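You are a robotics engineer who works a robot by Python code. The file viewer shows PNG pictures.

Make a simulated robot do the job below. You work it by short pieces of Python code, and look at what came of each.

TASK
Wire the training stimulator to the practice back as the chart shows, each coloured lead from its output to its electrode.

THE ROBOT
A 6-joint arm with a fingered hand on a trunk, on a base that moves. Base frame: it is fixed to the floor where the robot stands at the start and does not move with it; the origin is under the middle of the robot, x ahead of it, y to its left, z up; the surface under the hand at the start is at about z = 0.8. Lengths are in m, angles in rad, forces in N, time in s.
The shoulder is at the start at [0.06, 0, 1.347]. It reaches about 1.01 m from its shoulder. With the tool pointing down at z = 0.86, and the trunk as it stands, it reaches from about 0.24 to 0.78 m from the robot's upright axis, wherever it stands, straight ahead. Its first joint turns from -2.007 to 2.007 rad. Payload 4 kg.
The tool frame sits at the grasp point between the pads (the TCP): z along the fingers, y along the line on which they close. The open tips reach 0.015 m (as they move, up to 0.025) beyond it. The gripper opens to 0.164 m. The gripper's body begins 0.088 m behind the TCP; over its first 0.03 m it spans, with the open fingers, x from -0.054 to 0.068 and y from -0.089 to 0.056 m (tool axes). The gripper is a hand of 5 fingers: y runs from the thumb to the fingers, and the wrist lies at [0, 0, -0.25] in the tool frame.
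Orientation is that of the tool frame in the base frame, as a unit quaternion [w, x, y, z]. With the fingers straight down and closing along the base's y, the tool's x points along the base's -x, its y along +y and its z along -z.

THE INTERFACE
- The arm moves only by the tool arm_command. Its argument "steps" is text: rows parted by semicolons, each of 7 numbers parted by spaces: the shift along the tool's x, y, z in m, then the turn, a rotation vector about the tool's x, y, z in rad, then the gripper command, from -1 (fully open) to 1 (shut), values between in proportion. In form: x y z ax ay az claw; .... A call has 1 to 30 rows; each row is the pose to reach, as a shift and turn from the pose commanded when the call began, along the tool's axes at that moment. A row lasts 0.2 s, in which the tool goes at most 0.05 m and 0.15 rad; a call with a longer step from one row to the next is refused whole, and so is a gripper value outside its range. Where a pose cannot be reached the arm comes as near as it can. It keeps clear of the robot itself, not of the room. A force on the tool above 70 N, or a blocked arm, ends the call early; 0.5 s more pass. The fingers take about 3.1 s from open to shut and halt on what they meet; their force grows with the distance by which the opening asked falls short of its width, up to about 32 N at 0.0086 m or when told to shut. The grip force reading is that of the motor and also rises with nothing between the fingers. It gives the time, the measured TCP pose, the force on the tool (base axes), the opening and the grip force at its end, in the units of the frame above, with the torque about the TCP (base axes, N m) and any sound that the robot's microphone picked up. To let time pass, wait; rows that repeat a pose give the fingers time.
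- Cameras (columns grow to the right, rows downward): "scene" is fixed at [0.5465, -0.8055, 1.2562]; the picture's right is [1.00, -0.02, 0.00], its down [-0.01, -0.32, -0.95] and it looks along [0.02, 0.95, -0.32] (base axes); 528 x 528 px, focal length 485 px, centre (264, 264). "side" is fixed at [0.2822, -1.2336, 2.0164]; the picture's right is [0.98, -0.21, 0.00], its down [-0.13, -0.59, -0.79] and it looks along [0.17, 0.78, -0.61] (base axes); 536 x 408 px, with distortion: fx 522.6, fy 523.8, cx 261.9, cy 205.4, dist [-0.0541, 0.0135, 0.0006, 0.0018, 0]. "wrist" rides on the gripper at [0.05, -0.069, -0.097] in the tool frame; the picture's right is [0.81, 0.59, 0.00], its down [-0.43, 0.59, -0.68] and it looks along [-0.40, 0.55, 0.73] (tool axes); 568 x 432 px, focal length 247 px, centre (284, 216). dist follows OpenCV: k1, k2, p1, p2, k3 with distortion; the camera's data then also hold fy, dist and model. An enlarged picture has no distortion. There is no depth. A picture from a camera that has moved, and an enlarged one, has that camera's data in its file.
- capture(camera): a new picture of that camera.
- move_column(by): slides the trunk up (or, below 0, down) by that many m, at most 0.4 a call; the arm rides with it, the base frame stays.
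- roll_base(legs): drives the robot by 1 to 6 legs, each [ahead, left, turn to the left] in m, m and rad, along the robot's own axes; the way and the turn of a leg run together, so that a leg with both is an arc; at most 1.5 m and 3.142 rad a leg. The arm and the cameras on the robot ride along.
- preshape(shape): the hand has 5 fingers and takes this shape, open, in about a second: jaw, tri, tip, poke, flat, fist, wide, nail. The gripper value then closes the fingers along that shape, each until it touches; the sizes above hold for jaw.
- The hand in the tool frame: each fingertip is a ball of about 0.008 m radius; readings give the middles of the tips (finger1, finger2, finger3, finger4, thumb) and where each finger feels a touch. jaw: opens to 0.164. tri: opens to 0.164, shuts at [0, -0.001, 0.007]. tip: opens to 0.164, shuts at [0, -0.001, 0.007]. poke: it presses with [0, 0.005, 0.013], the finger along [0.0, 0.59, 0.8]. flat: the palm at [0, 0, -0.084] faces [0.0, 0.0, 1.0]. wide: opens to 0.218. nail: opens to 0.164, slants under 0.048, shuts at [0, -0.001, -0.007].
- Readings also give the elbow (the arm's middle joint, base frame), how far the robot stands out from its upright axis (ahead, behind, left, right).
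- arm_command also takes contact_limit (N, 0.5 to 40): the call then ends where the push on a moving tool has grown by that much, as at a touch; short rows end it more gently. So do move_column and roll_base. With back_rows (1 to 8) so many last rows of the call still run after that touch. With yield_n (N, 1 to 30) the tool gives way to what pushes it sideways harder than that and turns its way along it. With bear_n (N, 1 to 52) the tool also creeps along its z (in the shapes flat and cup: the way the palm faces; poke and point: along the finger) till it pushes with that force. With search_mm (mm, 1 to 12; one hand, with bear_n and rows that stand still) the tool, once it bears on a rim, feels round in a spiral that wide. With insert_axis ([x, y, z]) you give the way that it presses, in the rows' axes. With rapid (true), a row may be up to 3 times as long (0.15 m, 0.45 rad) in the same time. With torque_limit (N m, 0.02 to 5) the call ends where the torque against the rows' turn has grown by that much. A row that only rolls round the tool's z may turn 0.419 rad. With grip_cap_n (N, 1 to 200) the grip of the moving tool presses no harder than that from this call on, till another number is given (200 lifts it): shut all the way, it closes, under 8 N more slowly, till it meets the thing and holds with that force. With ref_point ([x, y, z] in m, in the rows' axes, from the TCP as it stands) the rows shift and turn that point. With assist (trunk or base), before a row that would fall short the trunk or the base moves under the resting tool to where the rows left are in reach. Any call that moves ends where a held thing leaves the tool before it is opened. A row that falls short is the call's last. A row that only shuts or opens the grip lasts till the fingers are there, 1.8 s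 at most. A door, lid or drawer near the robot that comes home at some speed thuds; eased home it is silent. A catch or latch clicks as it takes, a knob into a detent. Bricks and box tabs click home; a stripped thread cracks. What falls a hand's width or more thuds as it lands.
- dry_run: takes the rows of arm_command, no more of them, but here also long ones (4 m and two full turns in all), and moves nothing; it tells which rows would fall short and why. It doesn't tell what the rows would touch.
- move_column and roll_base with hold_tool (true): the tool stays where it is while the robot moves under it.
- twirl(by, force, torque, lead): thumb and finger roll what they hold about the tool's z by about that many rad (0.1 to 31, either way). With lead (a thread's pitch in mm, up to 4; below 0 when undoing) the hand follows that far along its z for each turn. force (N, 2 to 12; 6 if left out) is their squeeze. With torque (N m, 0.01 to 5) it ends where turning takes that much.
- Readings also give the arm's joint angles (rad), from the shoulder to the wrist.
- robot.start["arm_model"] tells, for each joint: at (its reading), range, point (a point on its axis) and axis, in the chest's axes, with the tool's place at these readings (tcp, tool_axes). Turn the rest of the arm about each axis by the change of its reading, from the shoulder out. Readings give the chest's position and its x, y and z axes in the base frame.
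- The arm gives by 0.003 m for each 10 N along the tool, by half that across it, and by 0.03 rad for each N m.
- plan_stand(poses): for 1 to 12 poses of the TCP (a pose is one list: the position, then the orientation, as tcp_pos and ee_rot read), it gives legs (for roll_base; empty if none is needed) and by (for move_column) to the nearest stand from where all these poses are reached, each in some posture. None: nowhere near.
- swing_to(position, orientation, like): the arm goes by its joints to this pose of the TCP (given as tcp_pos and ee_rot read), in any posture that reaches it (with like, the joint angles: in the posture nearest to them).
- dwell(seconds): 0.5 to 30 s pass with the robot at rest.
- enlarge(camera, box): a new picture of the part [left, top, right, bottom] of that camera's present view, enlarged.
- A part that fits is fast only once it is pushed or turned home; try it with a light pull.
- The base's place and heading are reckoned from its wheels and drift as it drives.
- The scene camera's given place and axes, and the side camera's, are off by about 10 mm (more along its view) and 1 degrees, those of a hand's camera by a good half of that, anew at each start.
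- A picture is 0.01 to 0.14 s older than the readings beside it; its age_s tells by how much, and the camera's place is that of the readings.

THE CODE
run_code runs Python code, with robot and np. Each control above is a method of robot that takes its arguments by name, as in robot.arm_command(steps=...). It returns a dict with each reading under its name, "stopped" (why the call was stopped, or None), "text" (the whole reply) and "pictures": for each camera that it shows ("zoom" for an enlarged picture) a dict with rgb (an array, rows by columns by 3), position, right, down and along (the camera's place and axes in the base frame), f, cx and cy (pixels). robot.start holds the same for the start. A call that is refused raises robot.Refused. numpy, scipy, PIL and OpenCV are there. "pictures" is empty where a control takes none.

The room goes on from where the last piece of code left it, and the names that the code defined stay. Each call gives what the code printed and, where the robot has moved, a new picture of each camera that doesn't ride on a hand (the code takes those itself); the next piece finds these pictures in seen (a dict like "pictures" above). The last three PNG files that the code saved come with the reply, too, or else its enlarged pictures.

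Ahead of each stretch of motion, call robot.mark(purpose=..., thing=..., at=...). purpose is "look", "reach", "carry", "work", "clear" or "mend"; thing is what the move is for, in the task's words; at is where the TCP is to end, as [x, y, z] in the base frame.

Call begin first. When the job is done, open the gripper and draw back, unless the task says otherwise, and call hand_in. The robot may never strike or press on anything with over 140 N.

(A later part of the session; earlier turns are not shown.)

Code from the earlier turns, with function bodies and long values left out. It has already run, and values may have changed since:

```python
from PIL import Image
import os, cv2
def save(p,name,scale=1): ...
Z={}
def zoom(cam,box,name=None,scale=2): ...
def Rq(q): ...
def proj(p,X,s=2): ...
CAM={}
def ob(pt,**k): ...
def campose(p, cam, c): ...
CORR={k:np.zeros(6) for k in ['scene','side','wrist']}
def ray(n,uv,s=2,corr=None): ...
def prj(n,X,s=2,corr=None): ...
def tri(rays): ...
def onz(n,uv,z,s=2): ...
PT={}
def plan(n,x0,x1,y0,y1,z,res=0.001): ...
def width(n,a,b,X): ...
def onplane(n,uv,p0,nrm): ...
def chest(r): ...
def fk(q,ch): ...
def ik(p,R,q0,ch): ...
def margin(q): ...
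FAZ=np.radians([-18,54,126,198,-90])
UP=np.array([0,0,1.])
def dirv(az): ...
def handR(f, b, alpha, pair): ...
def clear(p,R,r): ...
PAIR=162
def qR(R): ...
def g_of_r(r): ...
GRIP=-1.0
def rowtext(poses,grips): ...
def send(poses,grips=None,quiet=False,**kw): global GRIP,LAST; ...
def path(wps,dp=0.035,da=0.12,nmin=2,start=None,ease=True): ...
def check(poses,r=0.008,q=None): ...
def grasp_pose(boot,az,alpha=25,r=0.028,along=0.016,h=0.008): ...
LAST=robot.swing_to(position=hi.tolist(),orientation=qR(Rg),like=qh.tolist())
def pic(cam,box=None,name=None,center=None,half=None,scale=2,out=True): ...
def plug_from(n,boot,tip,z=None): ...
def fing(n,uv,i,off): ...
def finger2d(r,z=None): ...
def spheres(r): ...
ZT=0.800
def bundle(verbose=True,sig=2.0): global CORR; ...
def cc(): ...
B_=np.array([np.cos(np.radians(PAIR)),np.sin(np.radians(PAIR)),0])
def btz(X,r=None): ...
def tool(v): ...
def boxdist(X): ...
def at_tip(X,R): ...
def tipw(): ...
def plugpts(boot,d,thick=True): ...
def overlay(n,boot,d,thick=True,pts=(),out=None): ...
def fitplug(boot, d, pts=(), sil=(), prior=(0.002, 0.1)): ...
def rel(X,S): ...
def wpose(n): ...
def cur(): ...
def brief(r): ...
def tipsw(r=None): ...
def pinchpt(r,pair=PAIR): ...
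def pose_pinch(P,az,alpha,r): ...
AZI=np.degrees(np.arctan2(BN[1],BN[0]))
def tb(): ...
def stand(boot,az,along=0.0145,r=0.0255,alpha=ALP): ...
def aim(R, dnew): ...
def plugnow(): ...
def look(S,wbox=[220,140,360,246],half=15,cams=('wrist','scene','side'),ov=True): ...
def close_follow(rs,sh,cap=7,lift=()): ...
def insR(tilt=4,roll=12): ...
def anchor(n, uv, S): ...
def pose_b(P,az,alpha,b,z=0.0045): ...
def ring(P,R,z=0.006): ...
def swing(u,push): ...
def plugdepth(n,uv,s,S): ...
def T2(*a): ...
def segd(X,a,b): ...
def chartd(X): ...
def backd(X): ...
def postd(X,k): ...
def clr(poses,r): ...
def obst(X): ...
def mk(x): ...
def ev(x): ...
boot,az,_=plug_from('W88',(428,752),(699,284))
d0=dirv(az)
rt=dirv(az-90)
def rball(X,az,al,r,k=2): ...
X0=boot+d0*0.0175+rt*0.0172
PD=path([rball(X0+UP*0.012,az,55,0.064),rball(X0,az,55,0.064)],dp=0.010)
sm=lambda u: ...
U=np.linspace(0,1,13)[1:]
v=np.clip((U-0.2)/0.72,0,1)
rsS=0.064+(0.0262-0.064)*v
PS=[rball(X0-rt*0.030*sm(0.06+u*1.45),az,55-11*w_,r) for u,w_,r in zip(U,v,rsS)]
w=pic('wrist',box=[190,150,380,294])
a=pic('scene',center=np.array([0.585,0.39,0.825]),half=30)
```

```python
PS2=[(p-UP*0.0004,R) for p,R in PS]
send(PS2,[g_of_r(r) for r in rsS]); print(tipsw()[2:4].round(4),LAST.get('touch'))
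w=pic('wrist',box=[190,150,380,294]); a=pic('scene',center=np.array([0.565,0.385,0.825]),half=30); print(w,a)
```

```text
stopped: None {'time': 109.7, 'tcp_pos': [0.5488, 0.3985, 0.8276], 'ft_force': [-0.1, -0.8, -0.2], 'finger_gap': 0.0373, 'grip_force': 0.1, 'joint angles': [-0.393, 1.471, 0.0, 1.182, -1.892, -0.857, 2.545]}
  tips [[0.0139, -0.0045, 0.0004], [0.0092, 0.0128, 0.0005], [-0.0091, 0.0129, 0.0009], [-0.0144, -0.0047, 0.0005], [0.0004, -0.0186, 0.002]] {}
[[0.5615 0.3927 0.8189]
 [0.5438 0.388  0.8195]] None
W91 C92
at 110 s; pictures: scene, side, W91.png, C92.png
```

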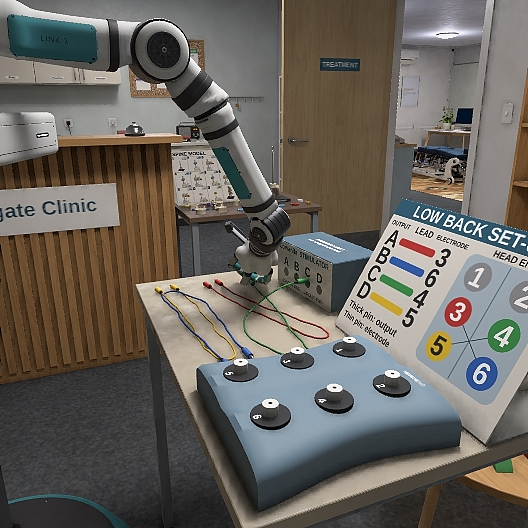

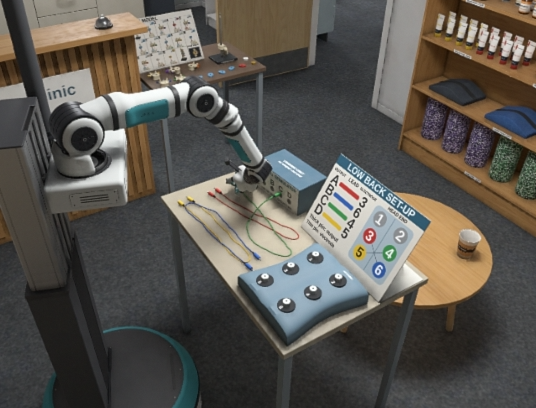

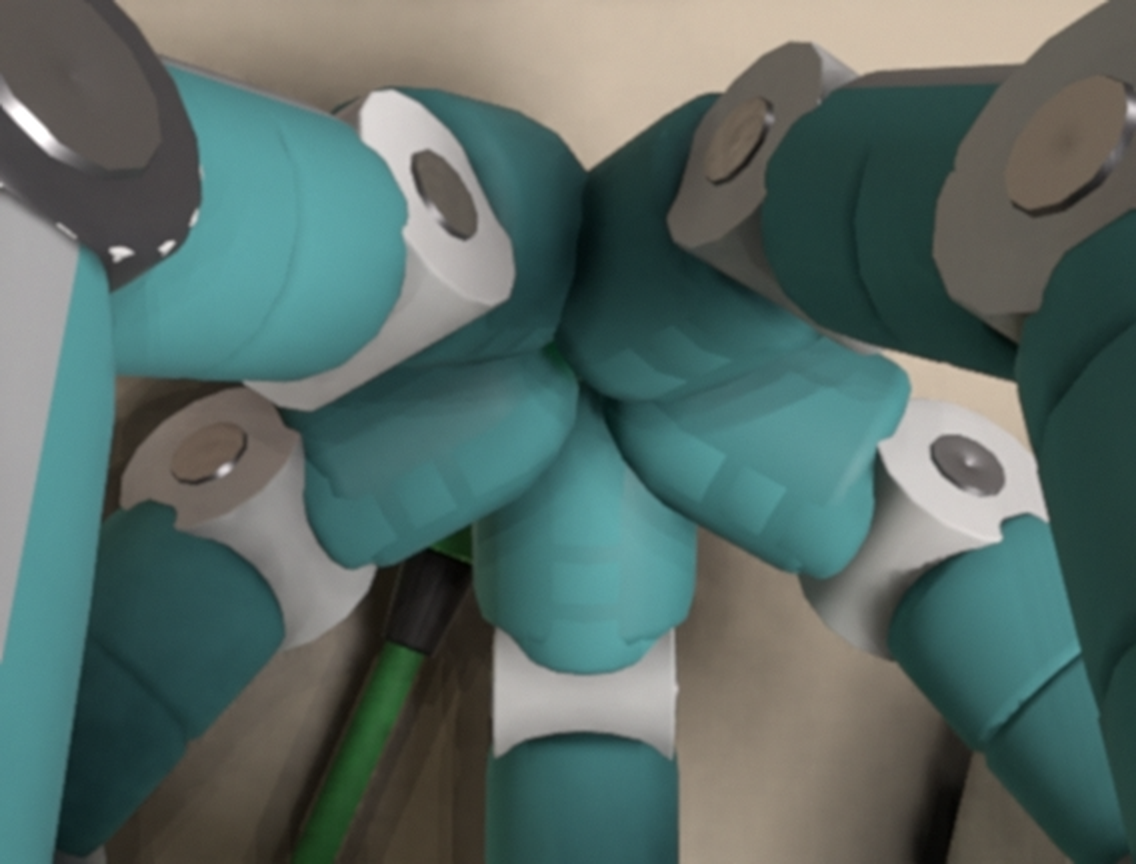

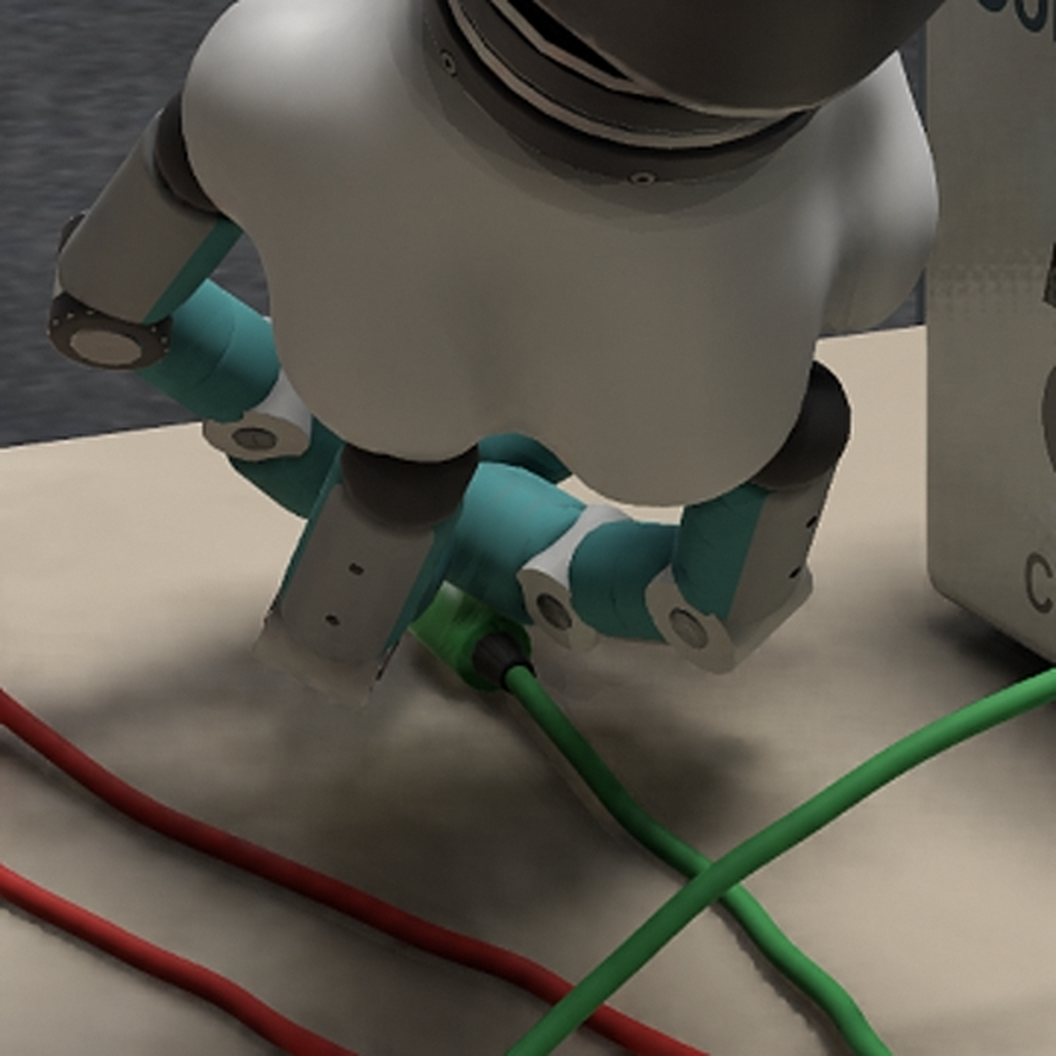

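```python
print(LAST['text'])
b=pic('side',center=np.array([0.555,0.385,0.81]),half=22)
print(onz('W91',(408,648),0.806).round(4),onz('W91',(440,560),0.806).round(4),onz('C92',(517,678),0.806).round(4),onz('C90',(523,675),0.806).round(4),boot)
```

```text
time: 109.7
tcp_pos: [0.5488, 0.3985, 0.8276]
ee_rot: [-0.346, 0.667, 0.633, 0.186]
ft_force: [-0.1, -0.8, -0.2]
wrist_torque: [-0.03, 0.03, -0.03]
finger_gap: 0.0373
grip_force: 0.1
shape: jaw
fingertips: [[0.0139, -0.0045, 0.0004], [0.0092, 0.0128, 0.0005], [-0.0091, 0.0129, 0.0009], [-0.0144, -0.0047, 0.0005], [0.0004, -0.0186, 0.002]]
joint angles: [-0.393, 1.471, 0.0, 1.182, -1.892, -0.857, 2.545]
elbow: [0.3882, 0.1324, 1.3453]
joints allow a turn about the tool's z of: [0.349, -5.585]
trunk travel left (down, up): [-0.875, 0.115]
robot x, y, heading: [0.0007, 0.0031, 0.001]
stands out: [0.659, 0.308, 0.427, 0.308]
chest position: [0.0027, 0.0036, 1.3459]
chest axes: [[1.0, 0.0, -0.002], [0.0, 1.0, -0.002], [0.002, 0.002, 1.0]]
[0.563  0.3719 0.806 ] [0.5598 0.3805 0.806 ] [0.5623 0.3731 0.806 ] [0.5842 0.3809 0.806 ] [0.58488578 0.37889951 0.806     ]
at 110 s; pictures: S93.png
```

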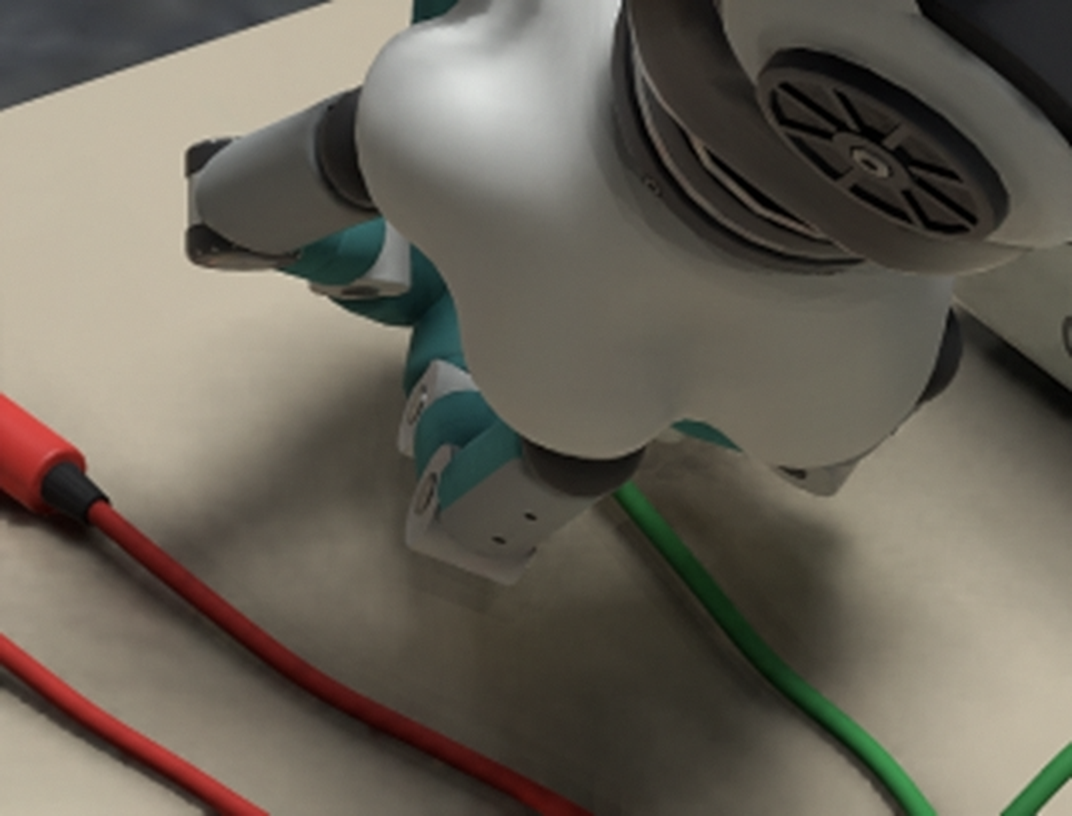

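```python
boot=np.array([0.5630,0.3720,0.806]); az=109
ps=stand(boot,az,along=0.0165,r=0.0283,alpha=44); clr([ps],0.0283); print(ps[0]-cur()[0])
send([(ps[0]+UP*0.001,ps[1]),(ps[0]+UP*0.0005,ps[1])],[GRIP,g_of_r(0.0287)],grip_cap_n=7); print(tipsw()[2:4].round(4),LAST.get('touch'))
w=pic('wrist',box=[190,150,380,294]); a=pic('scene',center=np.array([0.558,0.385,0.82]),half=24); print(w,a)
```

```text
{'box': (np.float64(3.0), 0), 'table': (np.float64(1.2), 0)}
[0.00366691 0.00010778 0.00154944]
stopped: None {'time': 110.7, 'tcp_pos': [0.5529, 0.3996, 0.8328], 'ft_force': [-0.4, -0.1, -0.1], 'finger_gap': 0.0404, 'grip_force': 0.1, 'joint angles': [-0.389, 1.497, 0.0, 1.105, -1.988, -0.909, 2.592]}
  tips [[0.0268, -0.0094, 0.0068], [0.0169, 0.0231, 0.0062], [-0.016, 0.0223, 0.0071], [-0.0274, -0.0097, 0.0075], [-0.0004, -0.0292, 0.0074]] {}
[[0.5713 0.3936 0.8105]
 [0.5394 0.382  0.8096]] None
W94 C95
at 111 s; pictures: scene, side, W94.png, C95.png
```

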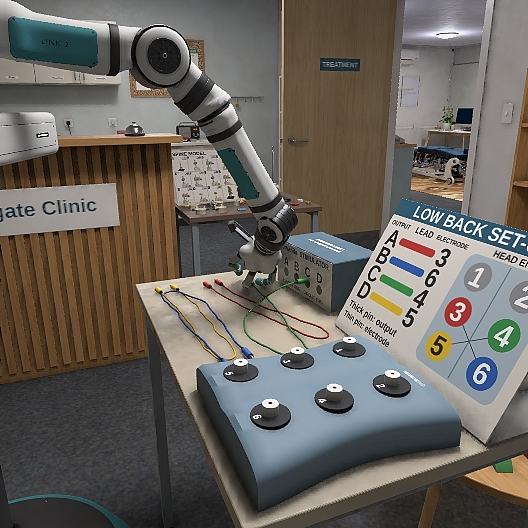

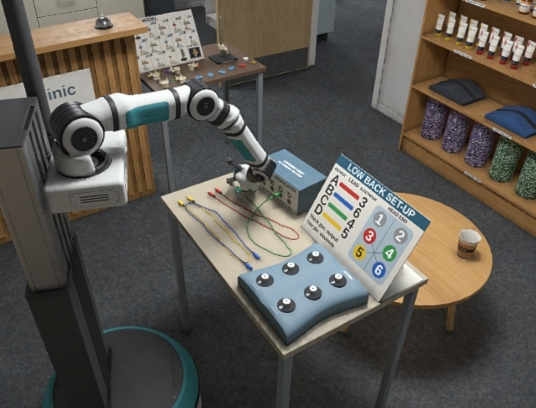

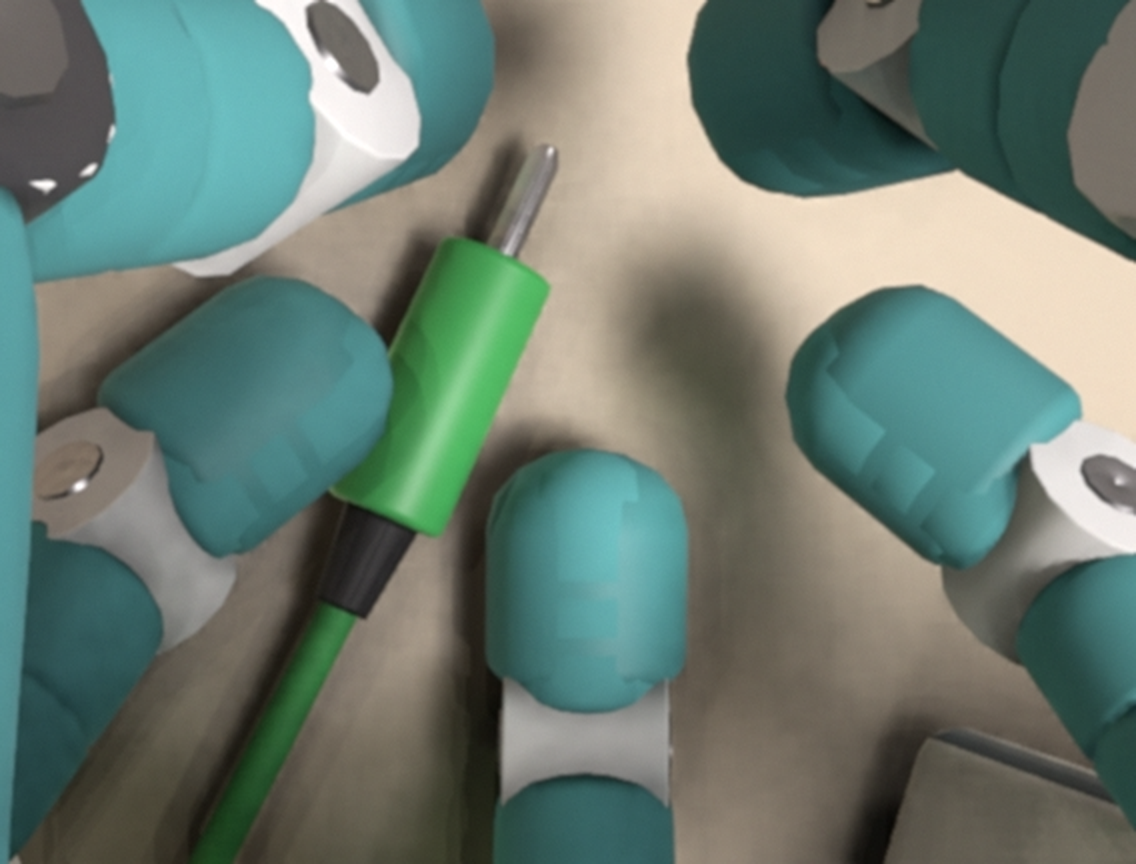

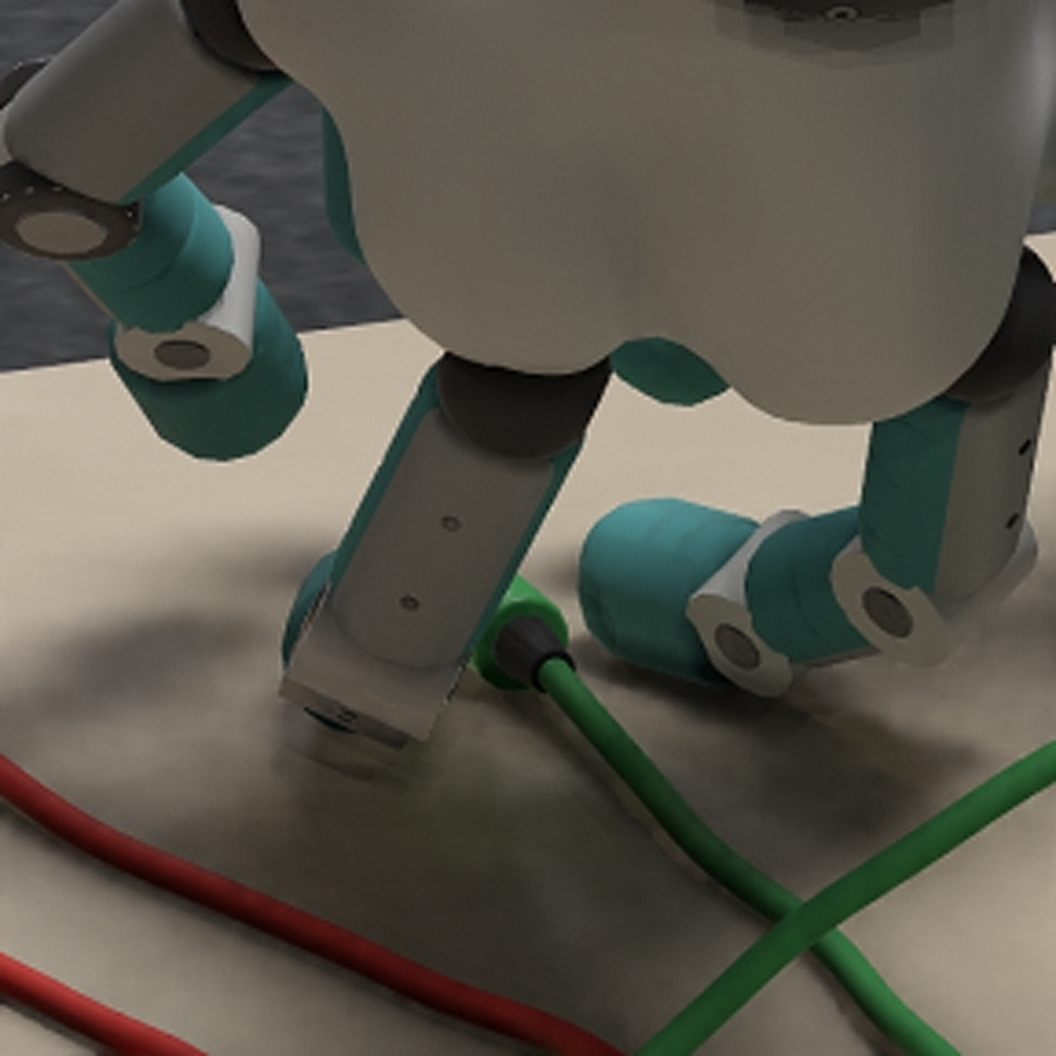

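```python
boot,az,L=plug_from('W94',(342,608),(547,146)); print(boot,az,L)
def pairrel(boot,az):
    T=tipsw(); d=dirv(az); r_=dirv(az-90)
    for k in (2,3): w=T[k]-boot; print('ball',k+1,'along %.1f right %.1f z %.1f'%(w@d*1e3,w@r_*1e3,(T[k][2]-ZT)*1e3))
pairrel(boot,az); print(LAST['chest position'],LAST['trunk travel left (down, up)'])
print(prj('W94',tipsw()).round(0))
```

```text
[0.56032058 0.37104415 0.806     ] 110.99677860135759 0.05174250562143225
ball 3 along 17.1 right 18.4 z 10.5
ball 4 along 17.7 right -15.6 z 9.6
[0.0028, 0.0035, 1.346] [-0.875, 0.115]
[[788.  91.]
 [871. 397.]
 [580. 525.]
 [285. 380.]
 [366.  84.]]
at 111 s; pictures: none, as the robot has not moved
```

```python
tp,Rt=cur(); b=Rt@B_; base=tp-dirv(az-90)*0.0012-UP*0.0007
ps=[(base+b*s,Rt) for s in [0.0015,0.004,0.006]]; gs=[g_of_r(r) for r in [0.026,0.0225,0.0185]]
send(ps,gs,grip_cap_n=7); tb(); print(cc(),tipsw()[2:4].round(4))
w=pic('wrist',box=[190,150,380,294]); a=pic('scene',center=np.array([0.558,0.385,0.82]),half=24); print(w,a)
```

```text
stopped: None {'time': 111.7, 'tcp_pos': [0.5534, 0.3938, 0.8273], 'ft_force': [0.0, 0.3, -0.2], 'finger_gap': 0.0236, 'grip_force': 5.3, 'joint angles': [-0.382, 1.508, 0.0, 1.101, -1.988, -0.911, 2.583]}
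  tips [[0.019, -0.0066, 0.0077], [0.0123, 0.0169, 0.0065], [-0.0117, 0.0172, 0.0068], [-0.0189, -0.0077, 0.007], [-0.0001, -0.0191, 0.0074]] {'touch': [None, None, [-0.0158, 0.0107, 0.0086], [-0.0194, -0.0001, 0.0089], None]}
tips btz [[-20.1, -0.4, 7.7], [-6.5, 19.9, 6.5], [16.4, 12.7, 6.8], [15.6, -13.2, 7.0], [-5.8, -18.2, 7.4]]
touch btz [None, None, [18.3, 5.3, 8.6], [18.4, -6.1, 8.9], None]
0.0259 [[0.5686 0.3914 0.8099]
 [0.5439 0.3836 0.8104]]
W96 C97
at 112 s; pictures: scene, side, W96.png, C97.png
```

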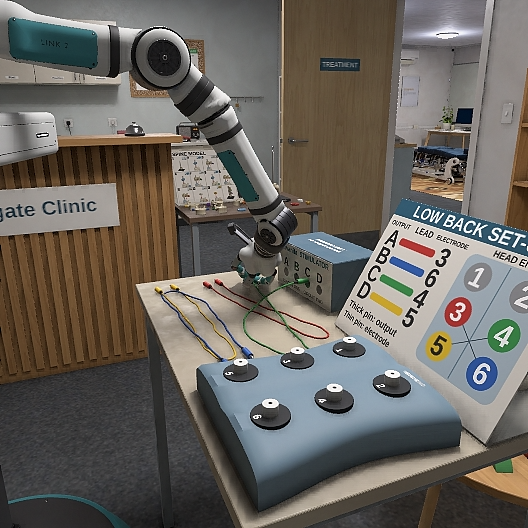

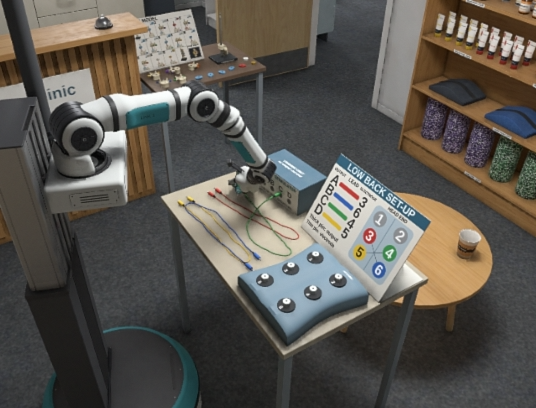

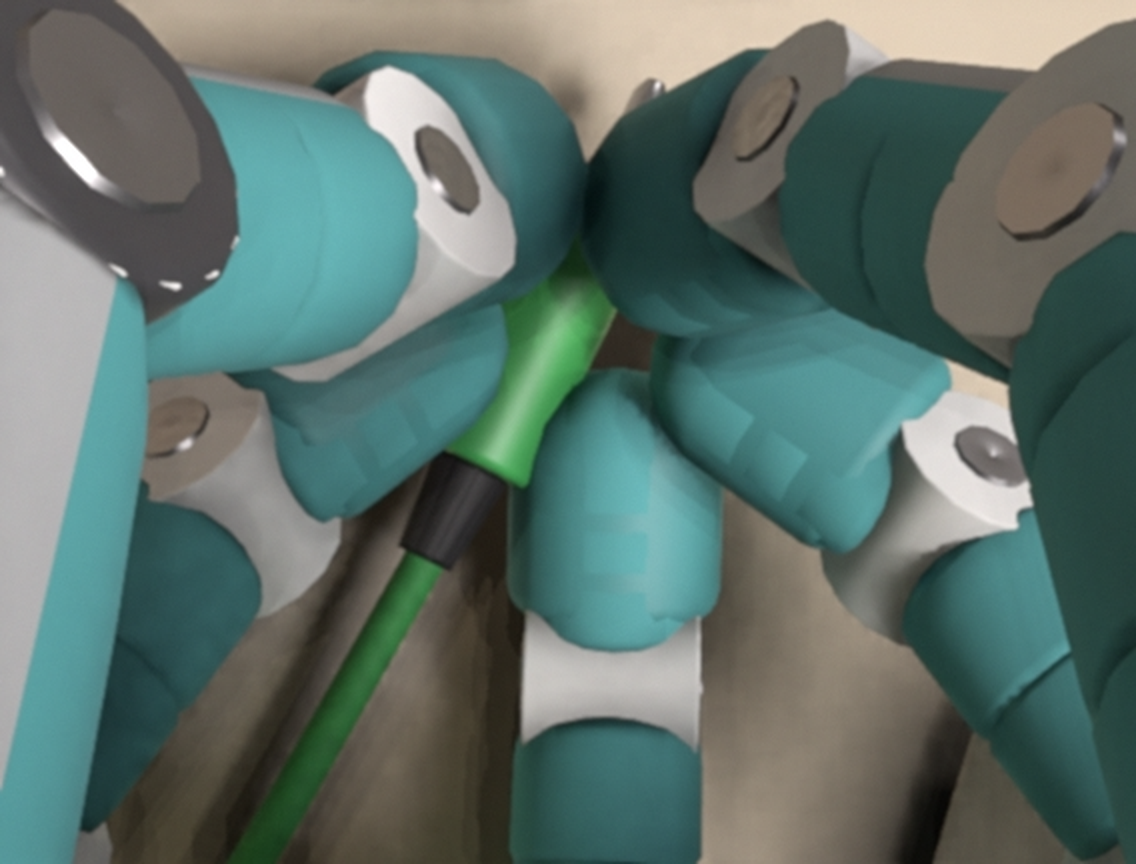

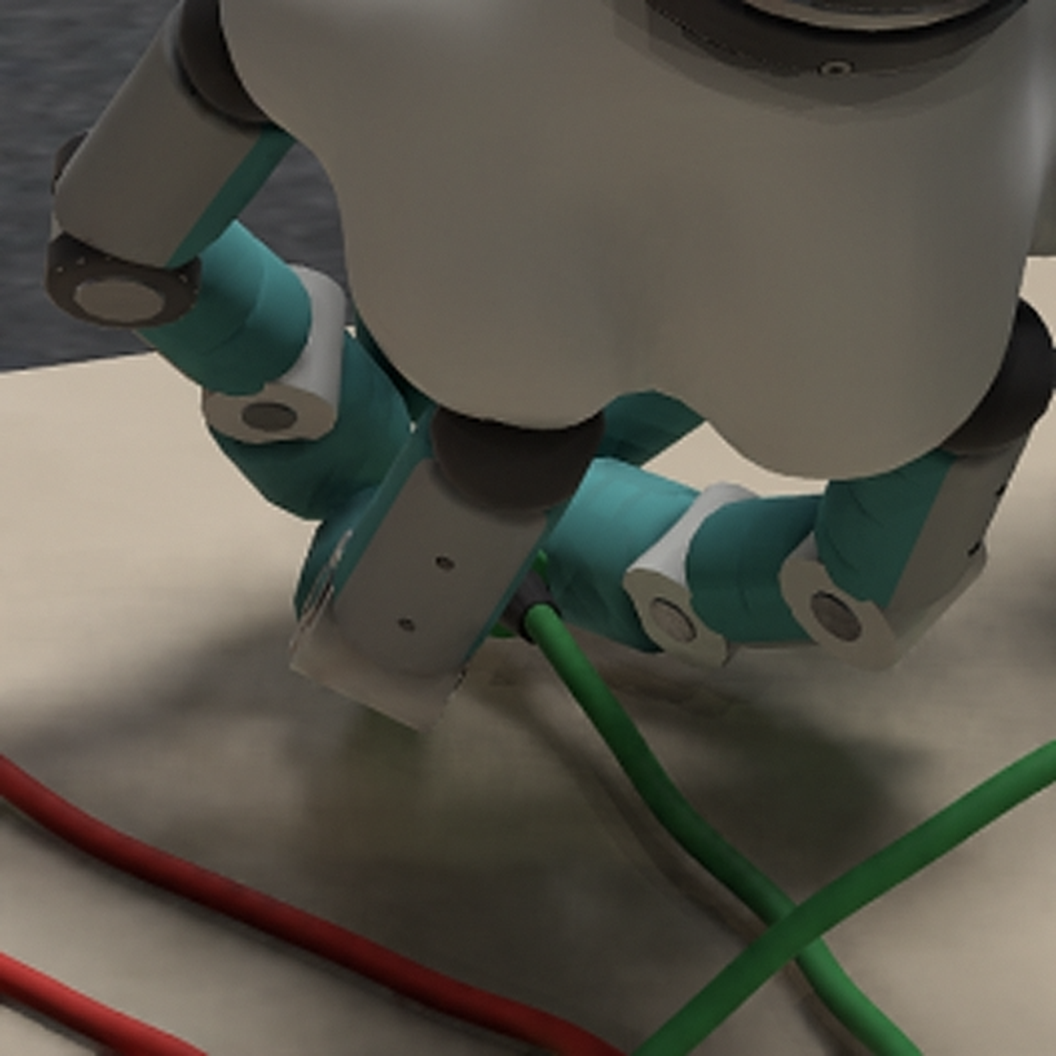

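```python
X=T2(('W96',(424,557)),('C97',(540,617))); X_=T2(('W94',(342,608)),('C95',(555,675))); print(X.round(4),X_.round(4))
print(onz('W96',(655,82),0.806).round(4), onz('W94',(547,146),0.806).round(4))
b_,d_=fitplug(X,dirv(az),pts=[('W96',(424,557),0),('C97',(540,617),0),('W96',(655,80),0.0515),('W96',(475,465),0.010)],prior=(0.01,0.3)); print(b_,d_)
print('boot btz',btz(b_).round(4),'tip',btz(b_+d_*0.0515).round(4),'pinch',btz(b_+d_*0.017).round(4))
overlay('W96',b_,d_,thick=False)
```

```text
[0.5604 0.3742 0.8126] [0.5611 0.3711 0.806 ]
[0.5457 0.4269 0.806 ] [0.5418 0.4194 0.806 ]
res [ 0.1 -0.2 -0.   1.4  0.2  0.5  0.3  0.1  0.1 -1.7 -0.  -0.6  0.1  0.
  0.   0.1 -0.1]
[0.56059491 0.37418445 0.81267796] [-0.32371685  0.94588986  0.0223556 ]
boot btz [ 0.0239 -0.0005 -0.0049] tip [-0.0126 -0.0002  0.0314] pinch [ 0.0118 -0.0004  0.0071]
at 112 s; pictures: W96_o.png
```

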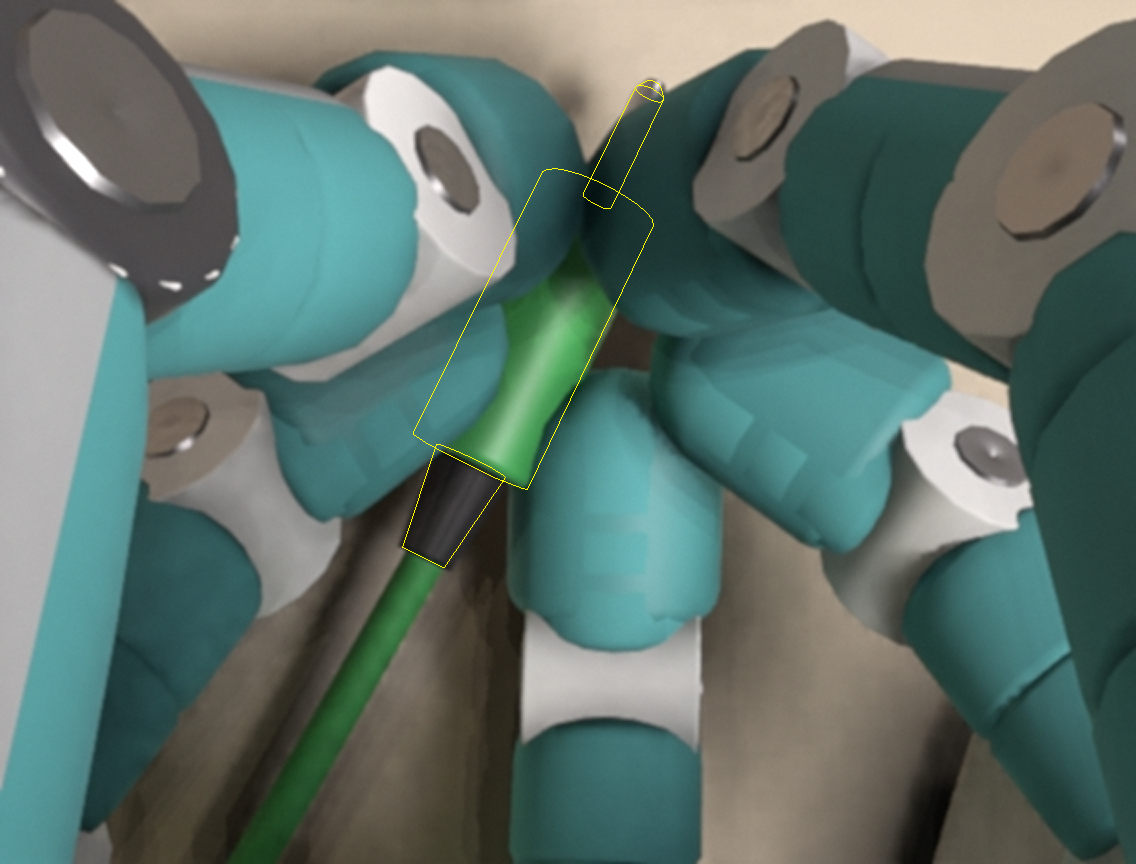

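```python
def ovt(n,b=None,d=None,thick=False,R_=0.009,pts=()):
    if b is not None: overlay(n,b,d,thick=thick,pts=pts,out=n+'_t.png'); im=np.array(Image.open(n+'_t.png'))
    else: im=cv2.resize(Z[n]['rgb'],None,fx=2,fy=2,interpolation=cv2.INTER_CUBIC)
    for k,X in enumerate(tipsw()):
        o,Rc=campose(Z[n],CAM[n],CORR[CAM[n]]); u=prj(n,X); rad=2*Z[n]['f']*R_/((X-o)@Rc[:,2])
        cv2.circle(im,tuple(int(v) for v in u),int(rad),(255,80,80) if k in(2,3) else (255,160,255),1)
    Image.fromarray(im).save(n+'_t.png')
ovt('W96',b_,d_); ovt('C97',b_,d_)
```

```text
at 112 s; pictures: W96_t.png, C97_t.png
```

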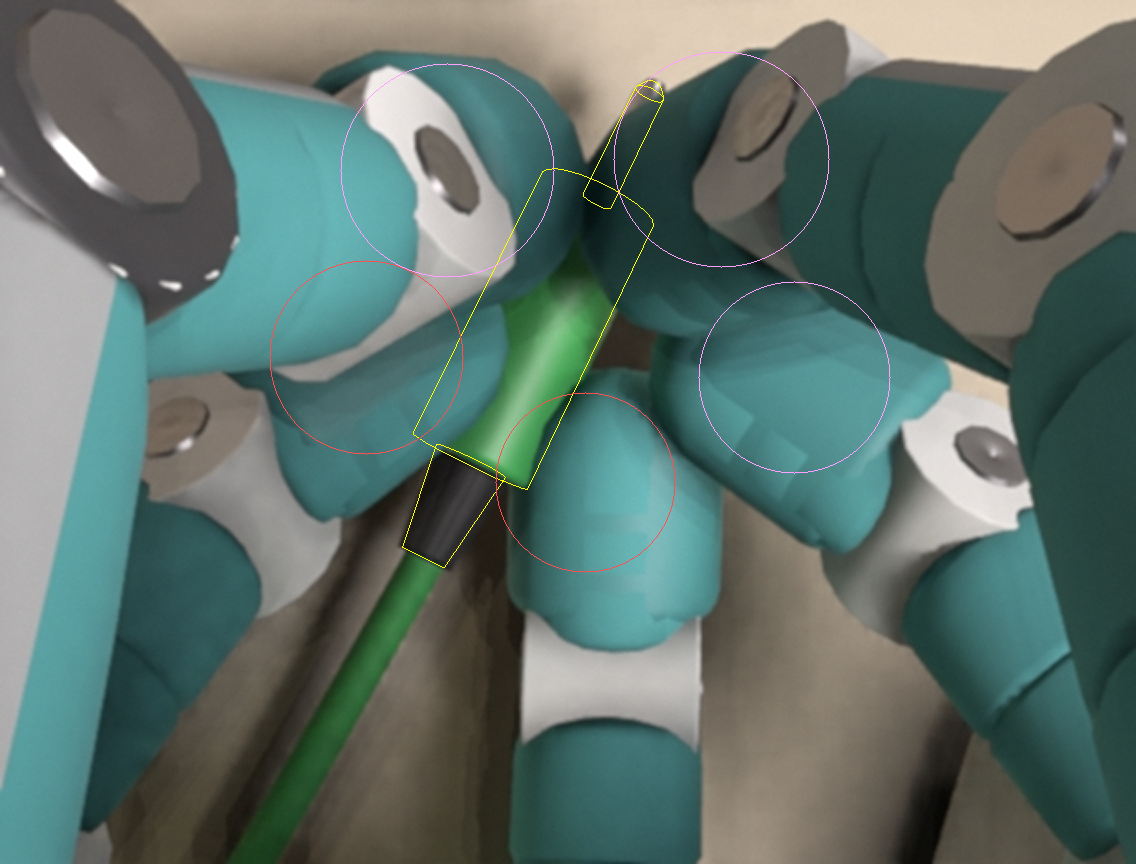

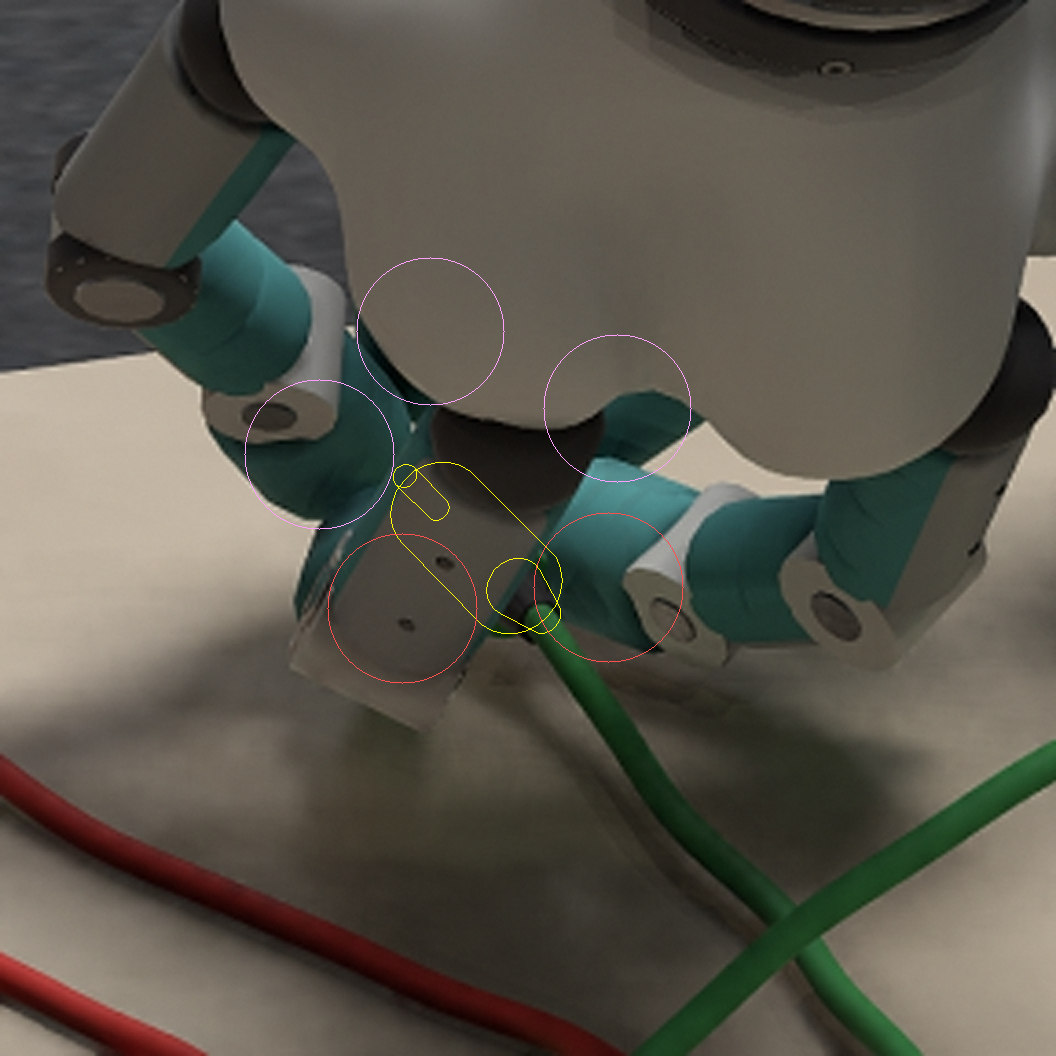

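```python
r_=robot.capture(camera='wrist'); print(r_['text']); print(r_.keys())
```

```text
taken
dict_keys(['stopped', 'text', 'taken', 'pictures'])
at 112 s; pictures: none, as the robot has not moved
```

```python
TIP=btz(b_+d_*0.0515); TIP[1]=0; DIR=btz(b_+d_*0.0515)-btz(b_); DIR/=np.linalg.norm(DIR); PLEN=0.0515; print(TIP,DIR)
ch=chest(LAST); E=PT['e4']
def sols(p,R):
    out=[]
    for q0 in [[0.2,1.3,0,1.3,a,s*0.7,c] for a in(-1.5,0,1.5) for s in (1,-1) for c in (-2,0,2)]:
        q,e=ik(p,R,np.array(q0),ch); q=(q+np.pi)%(2*np.pi)-np.pi
        if e<1e-4 and q[3]>0 and not any(np.abs(q-o).max()<0.01 for o in out): out.append(q)
    return sorted(out,key=lambda q:q[5])
for az in [-100,-70,-40,0]:
    R=handR(dirv(az),-UP,44,PAIR); p=E+UP*0.02
    print('transfer',az,[q.round(2).tolist() for q in sols(p,R)])
    for al in (5,25):
        R=handR(-UP,-dirv(az),al,PAIR); p=E+UP*0.04
        print('   insert',al,[q.round(2).tolist() for q in sols(p,R)])
```

```text
[-0.01260261  0.          0.03141121] [-0.70824465  0.00497794  0.70594953]
transfer -100 [[0.1, 1.39, 0.0, 1.09, 2.15, -1.03, 1.09], [0.1, 1.39, 0.0, 1.09, -0.99, 1.03, -2.06]]
   insert 5 [[0.41, 1.2, 0.0, 1.18, -3.02, -0.79, -0.01], [0.41, 1.2, 0.0, 1.18, 0.12, 0.79, 3.13]]
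   insert 25 [[0.53, 1.32, 0.0, 0.99, -2.67, -1.04, -0.33], [0.53, 1.32, 0.0, 0.99, 0.48, 1.04, 2.81]]
transfer -70 [[0.13, 1.22, 0.0, 1.51, 1.54, -0.69, 1.29], [0.13, 1.22, 0.0, 1.51, -1.61, 0.69, -1.85]]
   insert 5 [[0.4, 1.22, 0.0, 1.12, -3.06, -0.86, -0.5], [0.4, 1.22, 0.0, 1.12, 0.08, 0.86, 2.65]]
   insert 25 [[0.49, 1.52, 0.0, 0.6, -2.85, -1.37, -0.63], [0.49, 1.52, 0.0, 0.6, 0.29, 1.37, 2.51]]
transfer -40 [[0.26, 1.14, 0.0, 1.74, 0.6, -0.58, 1.68], [0.26, 1.14, 0.0, 1.74, -2.55, 0.58, -1.46]]
   insert 5 [[0.39, 1.24, 0.0, 1.09, -3.11, -0.9, -0.97], [0.39, 1.24, 0.0, 1.09, 0.03, 0.9, 2.17]]
   insert 25 []
transfer 0 [[0.52, 1.14, 0.0, 1.73, -0.71, -0.58, 2.13], [0.52, 1.14, 0.0, 1.73, 2.44, 0.58, -1.01]]
   insert 5 [[0.37, 1.24, 0.0, 1.09, 3.1, -0.89, -1.6], [0.37, 1.24, 0.0, 1.09, -0.04, 0.89, 1.55]]
   insert 25 []
at 112 s; pictures: none, as the robot has not moved
```

```python
ch0=chest(LAST)
for dz in (0,-0.12,-0.2):
    ch=(ch0[0]+UP*dz,ch0[1]); print('trunk',dz)
    for az in (-90,-60):
        print('  transfer',az,[q.round(2).tolist() for q in sols(E+UP*0.02,handR(dirv(az),-UP,40,PAIR)) if q[5]>0])
    for al in (5,25):
        for e in (-30,0,30,60):
            print('   al',al,'e',e,[q.round(2).tolist() for q in sols(E+UP*0.04,handR(-UP,dirv(e),al,PAIR)) if q[5]>0])
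ch=ch0
```

```text
trunk 0
  transfer -90 [[0.08, 1.35, 0.0, 1.23, -1.2, 0.96, -1.97]]
  transfer -60 [[0.14, 1.21, 0.0, 1.61, -1.95, 0.71, -1.65]]
   al 5 e -30 [[0.37, 1.13, 0.0, 1.31, -0.02, 0.61, -1.09]]
   al 5 e 0 [[0.39, 1.14, 0.0, 1.31, 0.06, 0.62, -1.69]]
   al 5 e 30 [[0.41, 1.15, 0.0, 1.27, 0.11, 0.67, -2.27]]
   al 5 e 60 [[0.41, 1.18, 0.0, 1.22, 0.13, 0.74, -2.81]]
   al 25 e -30 [[0.35, 1.03, 0.0, 1.64, -1.05, 0.08, -0.05]]
   al 25 e 0 [[0.45, 1.04, 0.0, 1.61, 1.12, 0.21, -2.78]]
   al 25 e 30 [[0.52, 1.11, 0.0, 1.46, 0.86, 0.5, -3.05]]
   al 25 e 60 [[0.54, 1.22, 0.0, 1.21, 0.61, 0.82, 2.99]]
trunk -0.12
  transfer -90 [[0.08, 1.06, 0.0, 1.43, -1.15, 0.99, -2.06]]
  transfer -60 [[0.14, 0.9, 0.0, 1.79, -1.82, 0.67, -1.83]]
   al 5 e -30 [[0.37, 0.89, 0.0, 1.42, -0.02, 0.75, -1.09]]
   al 5 e 0 [[0.39, 0.9, 0.0, 1.41, 0.05, 0.75, -1.68]]
   al 5 e 30 [[0.41, 0.91, 0.0, 1.38, 0.1, 0.8, -2.25]]
   al 5 e 60 [[0.41, 0.94, 0.0, 1.33, 0.11, 0.87, -2.79]]
   al 25 e -30 [[0.35, 0.76, 0.0, 1.75, -0.35, 0.21, -0.75]]
   al 25 e 0 [[0.45, 0.78, 0.0, 1.72, 0.65, 0.31, -2.3]]
   al 25 e 30 [[0.52, 0.85, 0.0, 1.57, 0.7, 0.61, -2.86]]
   al 25 e 60 [[0.54, 0.97, 0.0, 1.33, 0.56, 0.93, 3.08]]
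trunk -0.2
  transfer -90 [[0.08, 0.89, 0.0, 1.5, -1.1, 1.03, -2.16]]
  transfer -60 [[0.14, 0.72, 0.0, 1.86, -1.67, 0.65, -2.02]]
   al 5 e -30 [[0.37, 0.76, 0.0, 1.42, -0.02, 0.87, -1.1]]
   al 5 e 0 [[0.39, 0.76, 0.0, 1.42, 0.04, 0.88, -1.67]]
   al 5 e 30 [[0.41, 0.78, 0.0, 1.38, 0.09, 0.92, -2.24]]
   al 5 e 60 [[0.41, 0.81, 0.0, 1.33, 0.1, 0.99, -2.77]]
   al 25 e -30 [[0.35, 0.6, 0.0, 1.77, -0.22, 0.35, -0.89]]
   al 25 e 0 [[0.45, 0.62, 0.0, 1.74, 0.46, 0.42, -2.1]]
   al 25 e 30 [[0.52, 0.7, 0.0, 1.59, 0.6, 0.71, -2.73]]
   al 25 e 60 [[0.54, 0.83, 0.0, 1.36, 0.52, 1.02, -3.14]]
at 112 s; pictures: none, as the robot has not moved
```

```python
p0,R0=cur(); qn=np.array(LAST['joint angles'])
pL=p0+UP*0.11+np.array([-0.02,-0.05,0]); qs,_=ik(pL,R0,qn,ch); print(qs.round(2))
Re=handR(dirv(-75),-UP,44,PAIR); pe=E+UP*0.16-dirv(-75)*0.03
qe=[q for q in sols(pe,Re) if q[5]>0][0]; print(qe.round(2))
def swingsim(qs,qe,n=11,r=0.016):
    P=[]
    for u in np.linspace(0,1,n):
        p,R,_=fk(qs+(qe-qs)*u,ch); d=R@tool(DIR); P.append((p,R))
        print('%.1f'%u,p.round(3),'plug az %.0f el %.0f'%(np.degrees(np.arctan2(d[1],d[0])),np.degrees(np.arcsin(d[2]))),'toolz',R[:,2].round(2))
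    clr(P,r)
swingsim(qs,qe)
```

```text
[-0.31  1.16  0.    1.5  -2.01 -0.92  2.51]
[ 0.07  0.89  0.    1.69 -1.32  0.78 -2.06]
0.0 [0.534 0.343 0.936] plug az 109 el 1 toolz [-0.24  0.68 -0.69]
0.1 [0.588 0.315 0.931] plug az 117 el -9 toolz [-0.05  0.65 -0.76]
0.2 [0.637 0.274 0.929] plug az 123 el -25 toolz [ 0.13  0.57 -0.81]
0.3 [0.679 0.224 0.931] plug az 130 el -44 toolz [ 0.28  0.45 -0.85]
0.4 [0.712 0.166 0.938] plug az 145 el -64 toolz [ 0.4   0.3  -0.86]
0.5 [0.734 0.101 0.948] plug az -157 el -75 toolz [ 0.48  0.13 -0.87]
0.6 [0.743 0.034 0.961] plug az -107 el -61 toolz [ 0.51 -0.06 -0.86]
0.7 [ 0.739 -0.034  0.978] plug az -94 el -42 toolz [ 0.5  -0.24 -0.83]
0.8 [ 0.722 -0.099  0.998] plug az -89 el -23 toolz [ 0.43 -0.42 -0.8 ]
0.9 [ 0.693 -0.158  1.02 ] plug az -83 el -8 toolz [ 0.33 -0.57 -0.75]
1.0 [ 0.654 -0.21   1.044] plug az -75 el 1 toolz [ 0.19 -0.69 -0.69]
{'box': (np.float64(7.9), 3)}
at 112 s; pictures: none, as the robot has not moved
```

```python
K=np.array([0.7308,0.189,0.9219]); AZK=AZI+45; dk=dirv(AZK); rk=dirv(AZK-90)
def atpair(X,az,al,b=0.011,z=0.004):
    R=handR(dirv(az),-UP,al,PAIR); return (X-R@tool([b,0,z]),R)
p0,R0=cur()
hov=atpair(K+UP*(0.0095+0.014)-dk*0.006,AZK,44)
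w1=(p0+UP*0.035+dirv(200)*0.012,R0)
w2=atpair(np.array([0.565,0.335,0.925]),100,44)
w3=atpair(np.array([0.645,0.235,0.955]),84,44)
PC=path([w1,w2,w3,hov],dp=0.025,da=0.10); check(PC,0.016); clr(PC[:3],0.016); clr(PC[3:],0.016)
fin=atpair(K-UP*0.0045-dk*0.004,AZK,22,b=0.012); check(PC+path([fin],start=hov),0.015); clr([fin],0.015)
```

```text
rows 15 joint margin 0.23 max step 0.10 err 0.0000 box 0.0135 table 0.0166 [-0.03  1.2   0.    1.32 -1.85 -0.77  2.77]
{'box': (np.float64(19.2), 0), 'table': (np.float64(16.6), 0)}
{'box': (np.float64(13.5), 11)}
rows 19 joint margin 0.23 max step 0.11 err 0.0000 box -0.0025 table 0.0166 [ 0.06  1.44  0.    1.17 -1.53 -1.1   2.46]
{'box': (np.float64(-2.5), 0)}
at 112 s; pictures: none, as the robot has not moved
```

```python
robot.mark(purpose='carry',thing='green lead, thin plug',at=hov[0].round(3).tolist())
send(PC,GRIP); tb()
w=pic('wrist',box=[190,150,380,294]); a=pic('scene',center=K+UP*0.01,half=26); s=pic('side',center=K+UP*0.01,half=22); print(w,a,s)
```

```text
stopped: None {'time': 115.5, 'tcp_pos': [0.7288, 0.189, 0.9575], 'ft_force': [0.9, 0.9, 0.2], 'finger_gap': 0.0194, 'grip_force': 0.1, 'joint angles': [-0.03, 1.192, 0.0, 1.335, -1.841, -0.77, 2.763]}
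  tips [[0.0165, -0.006, 0.0079], [0.0096, 0.0152, 0.0068], [-0.0112, 0.0145, 0.007], [-0.0172, -0.0061, 0.0065], [-0.0003, -0.0178, 0.0074]] {}
tips btz [[-17.5, -0.6, 7.9], [-4.4, 17.4, 6.8], [15.1, 10.3, 7.0], [14.5, -11.1, 6.5], [-5.2, -17.0, 7.4]]
W98 C99 S100
at 116 s; pictures: scene, side, W98.png, C99.png, S100.png
```

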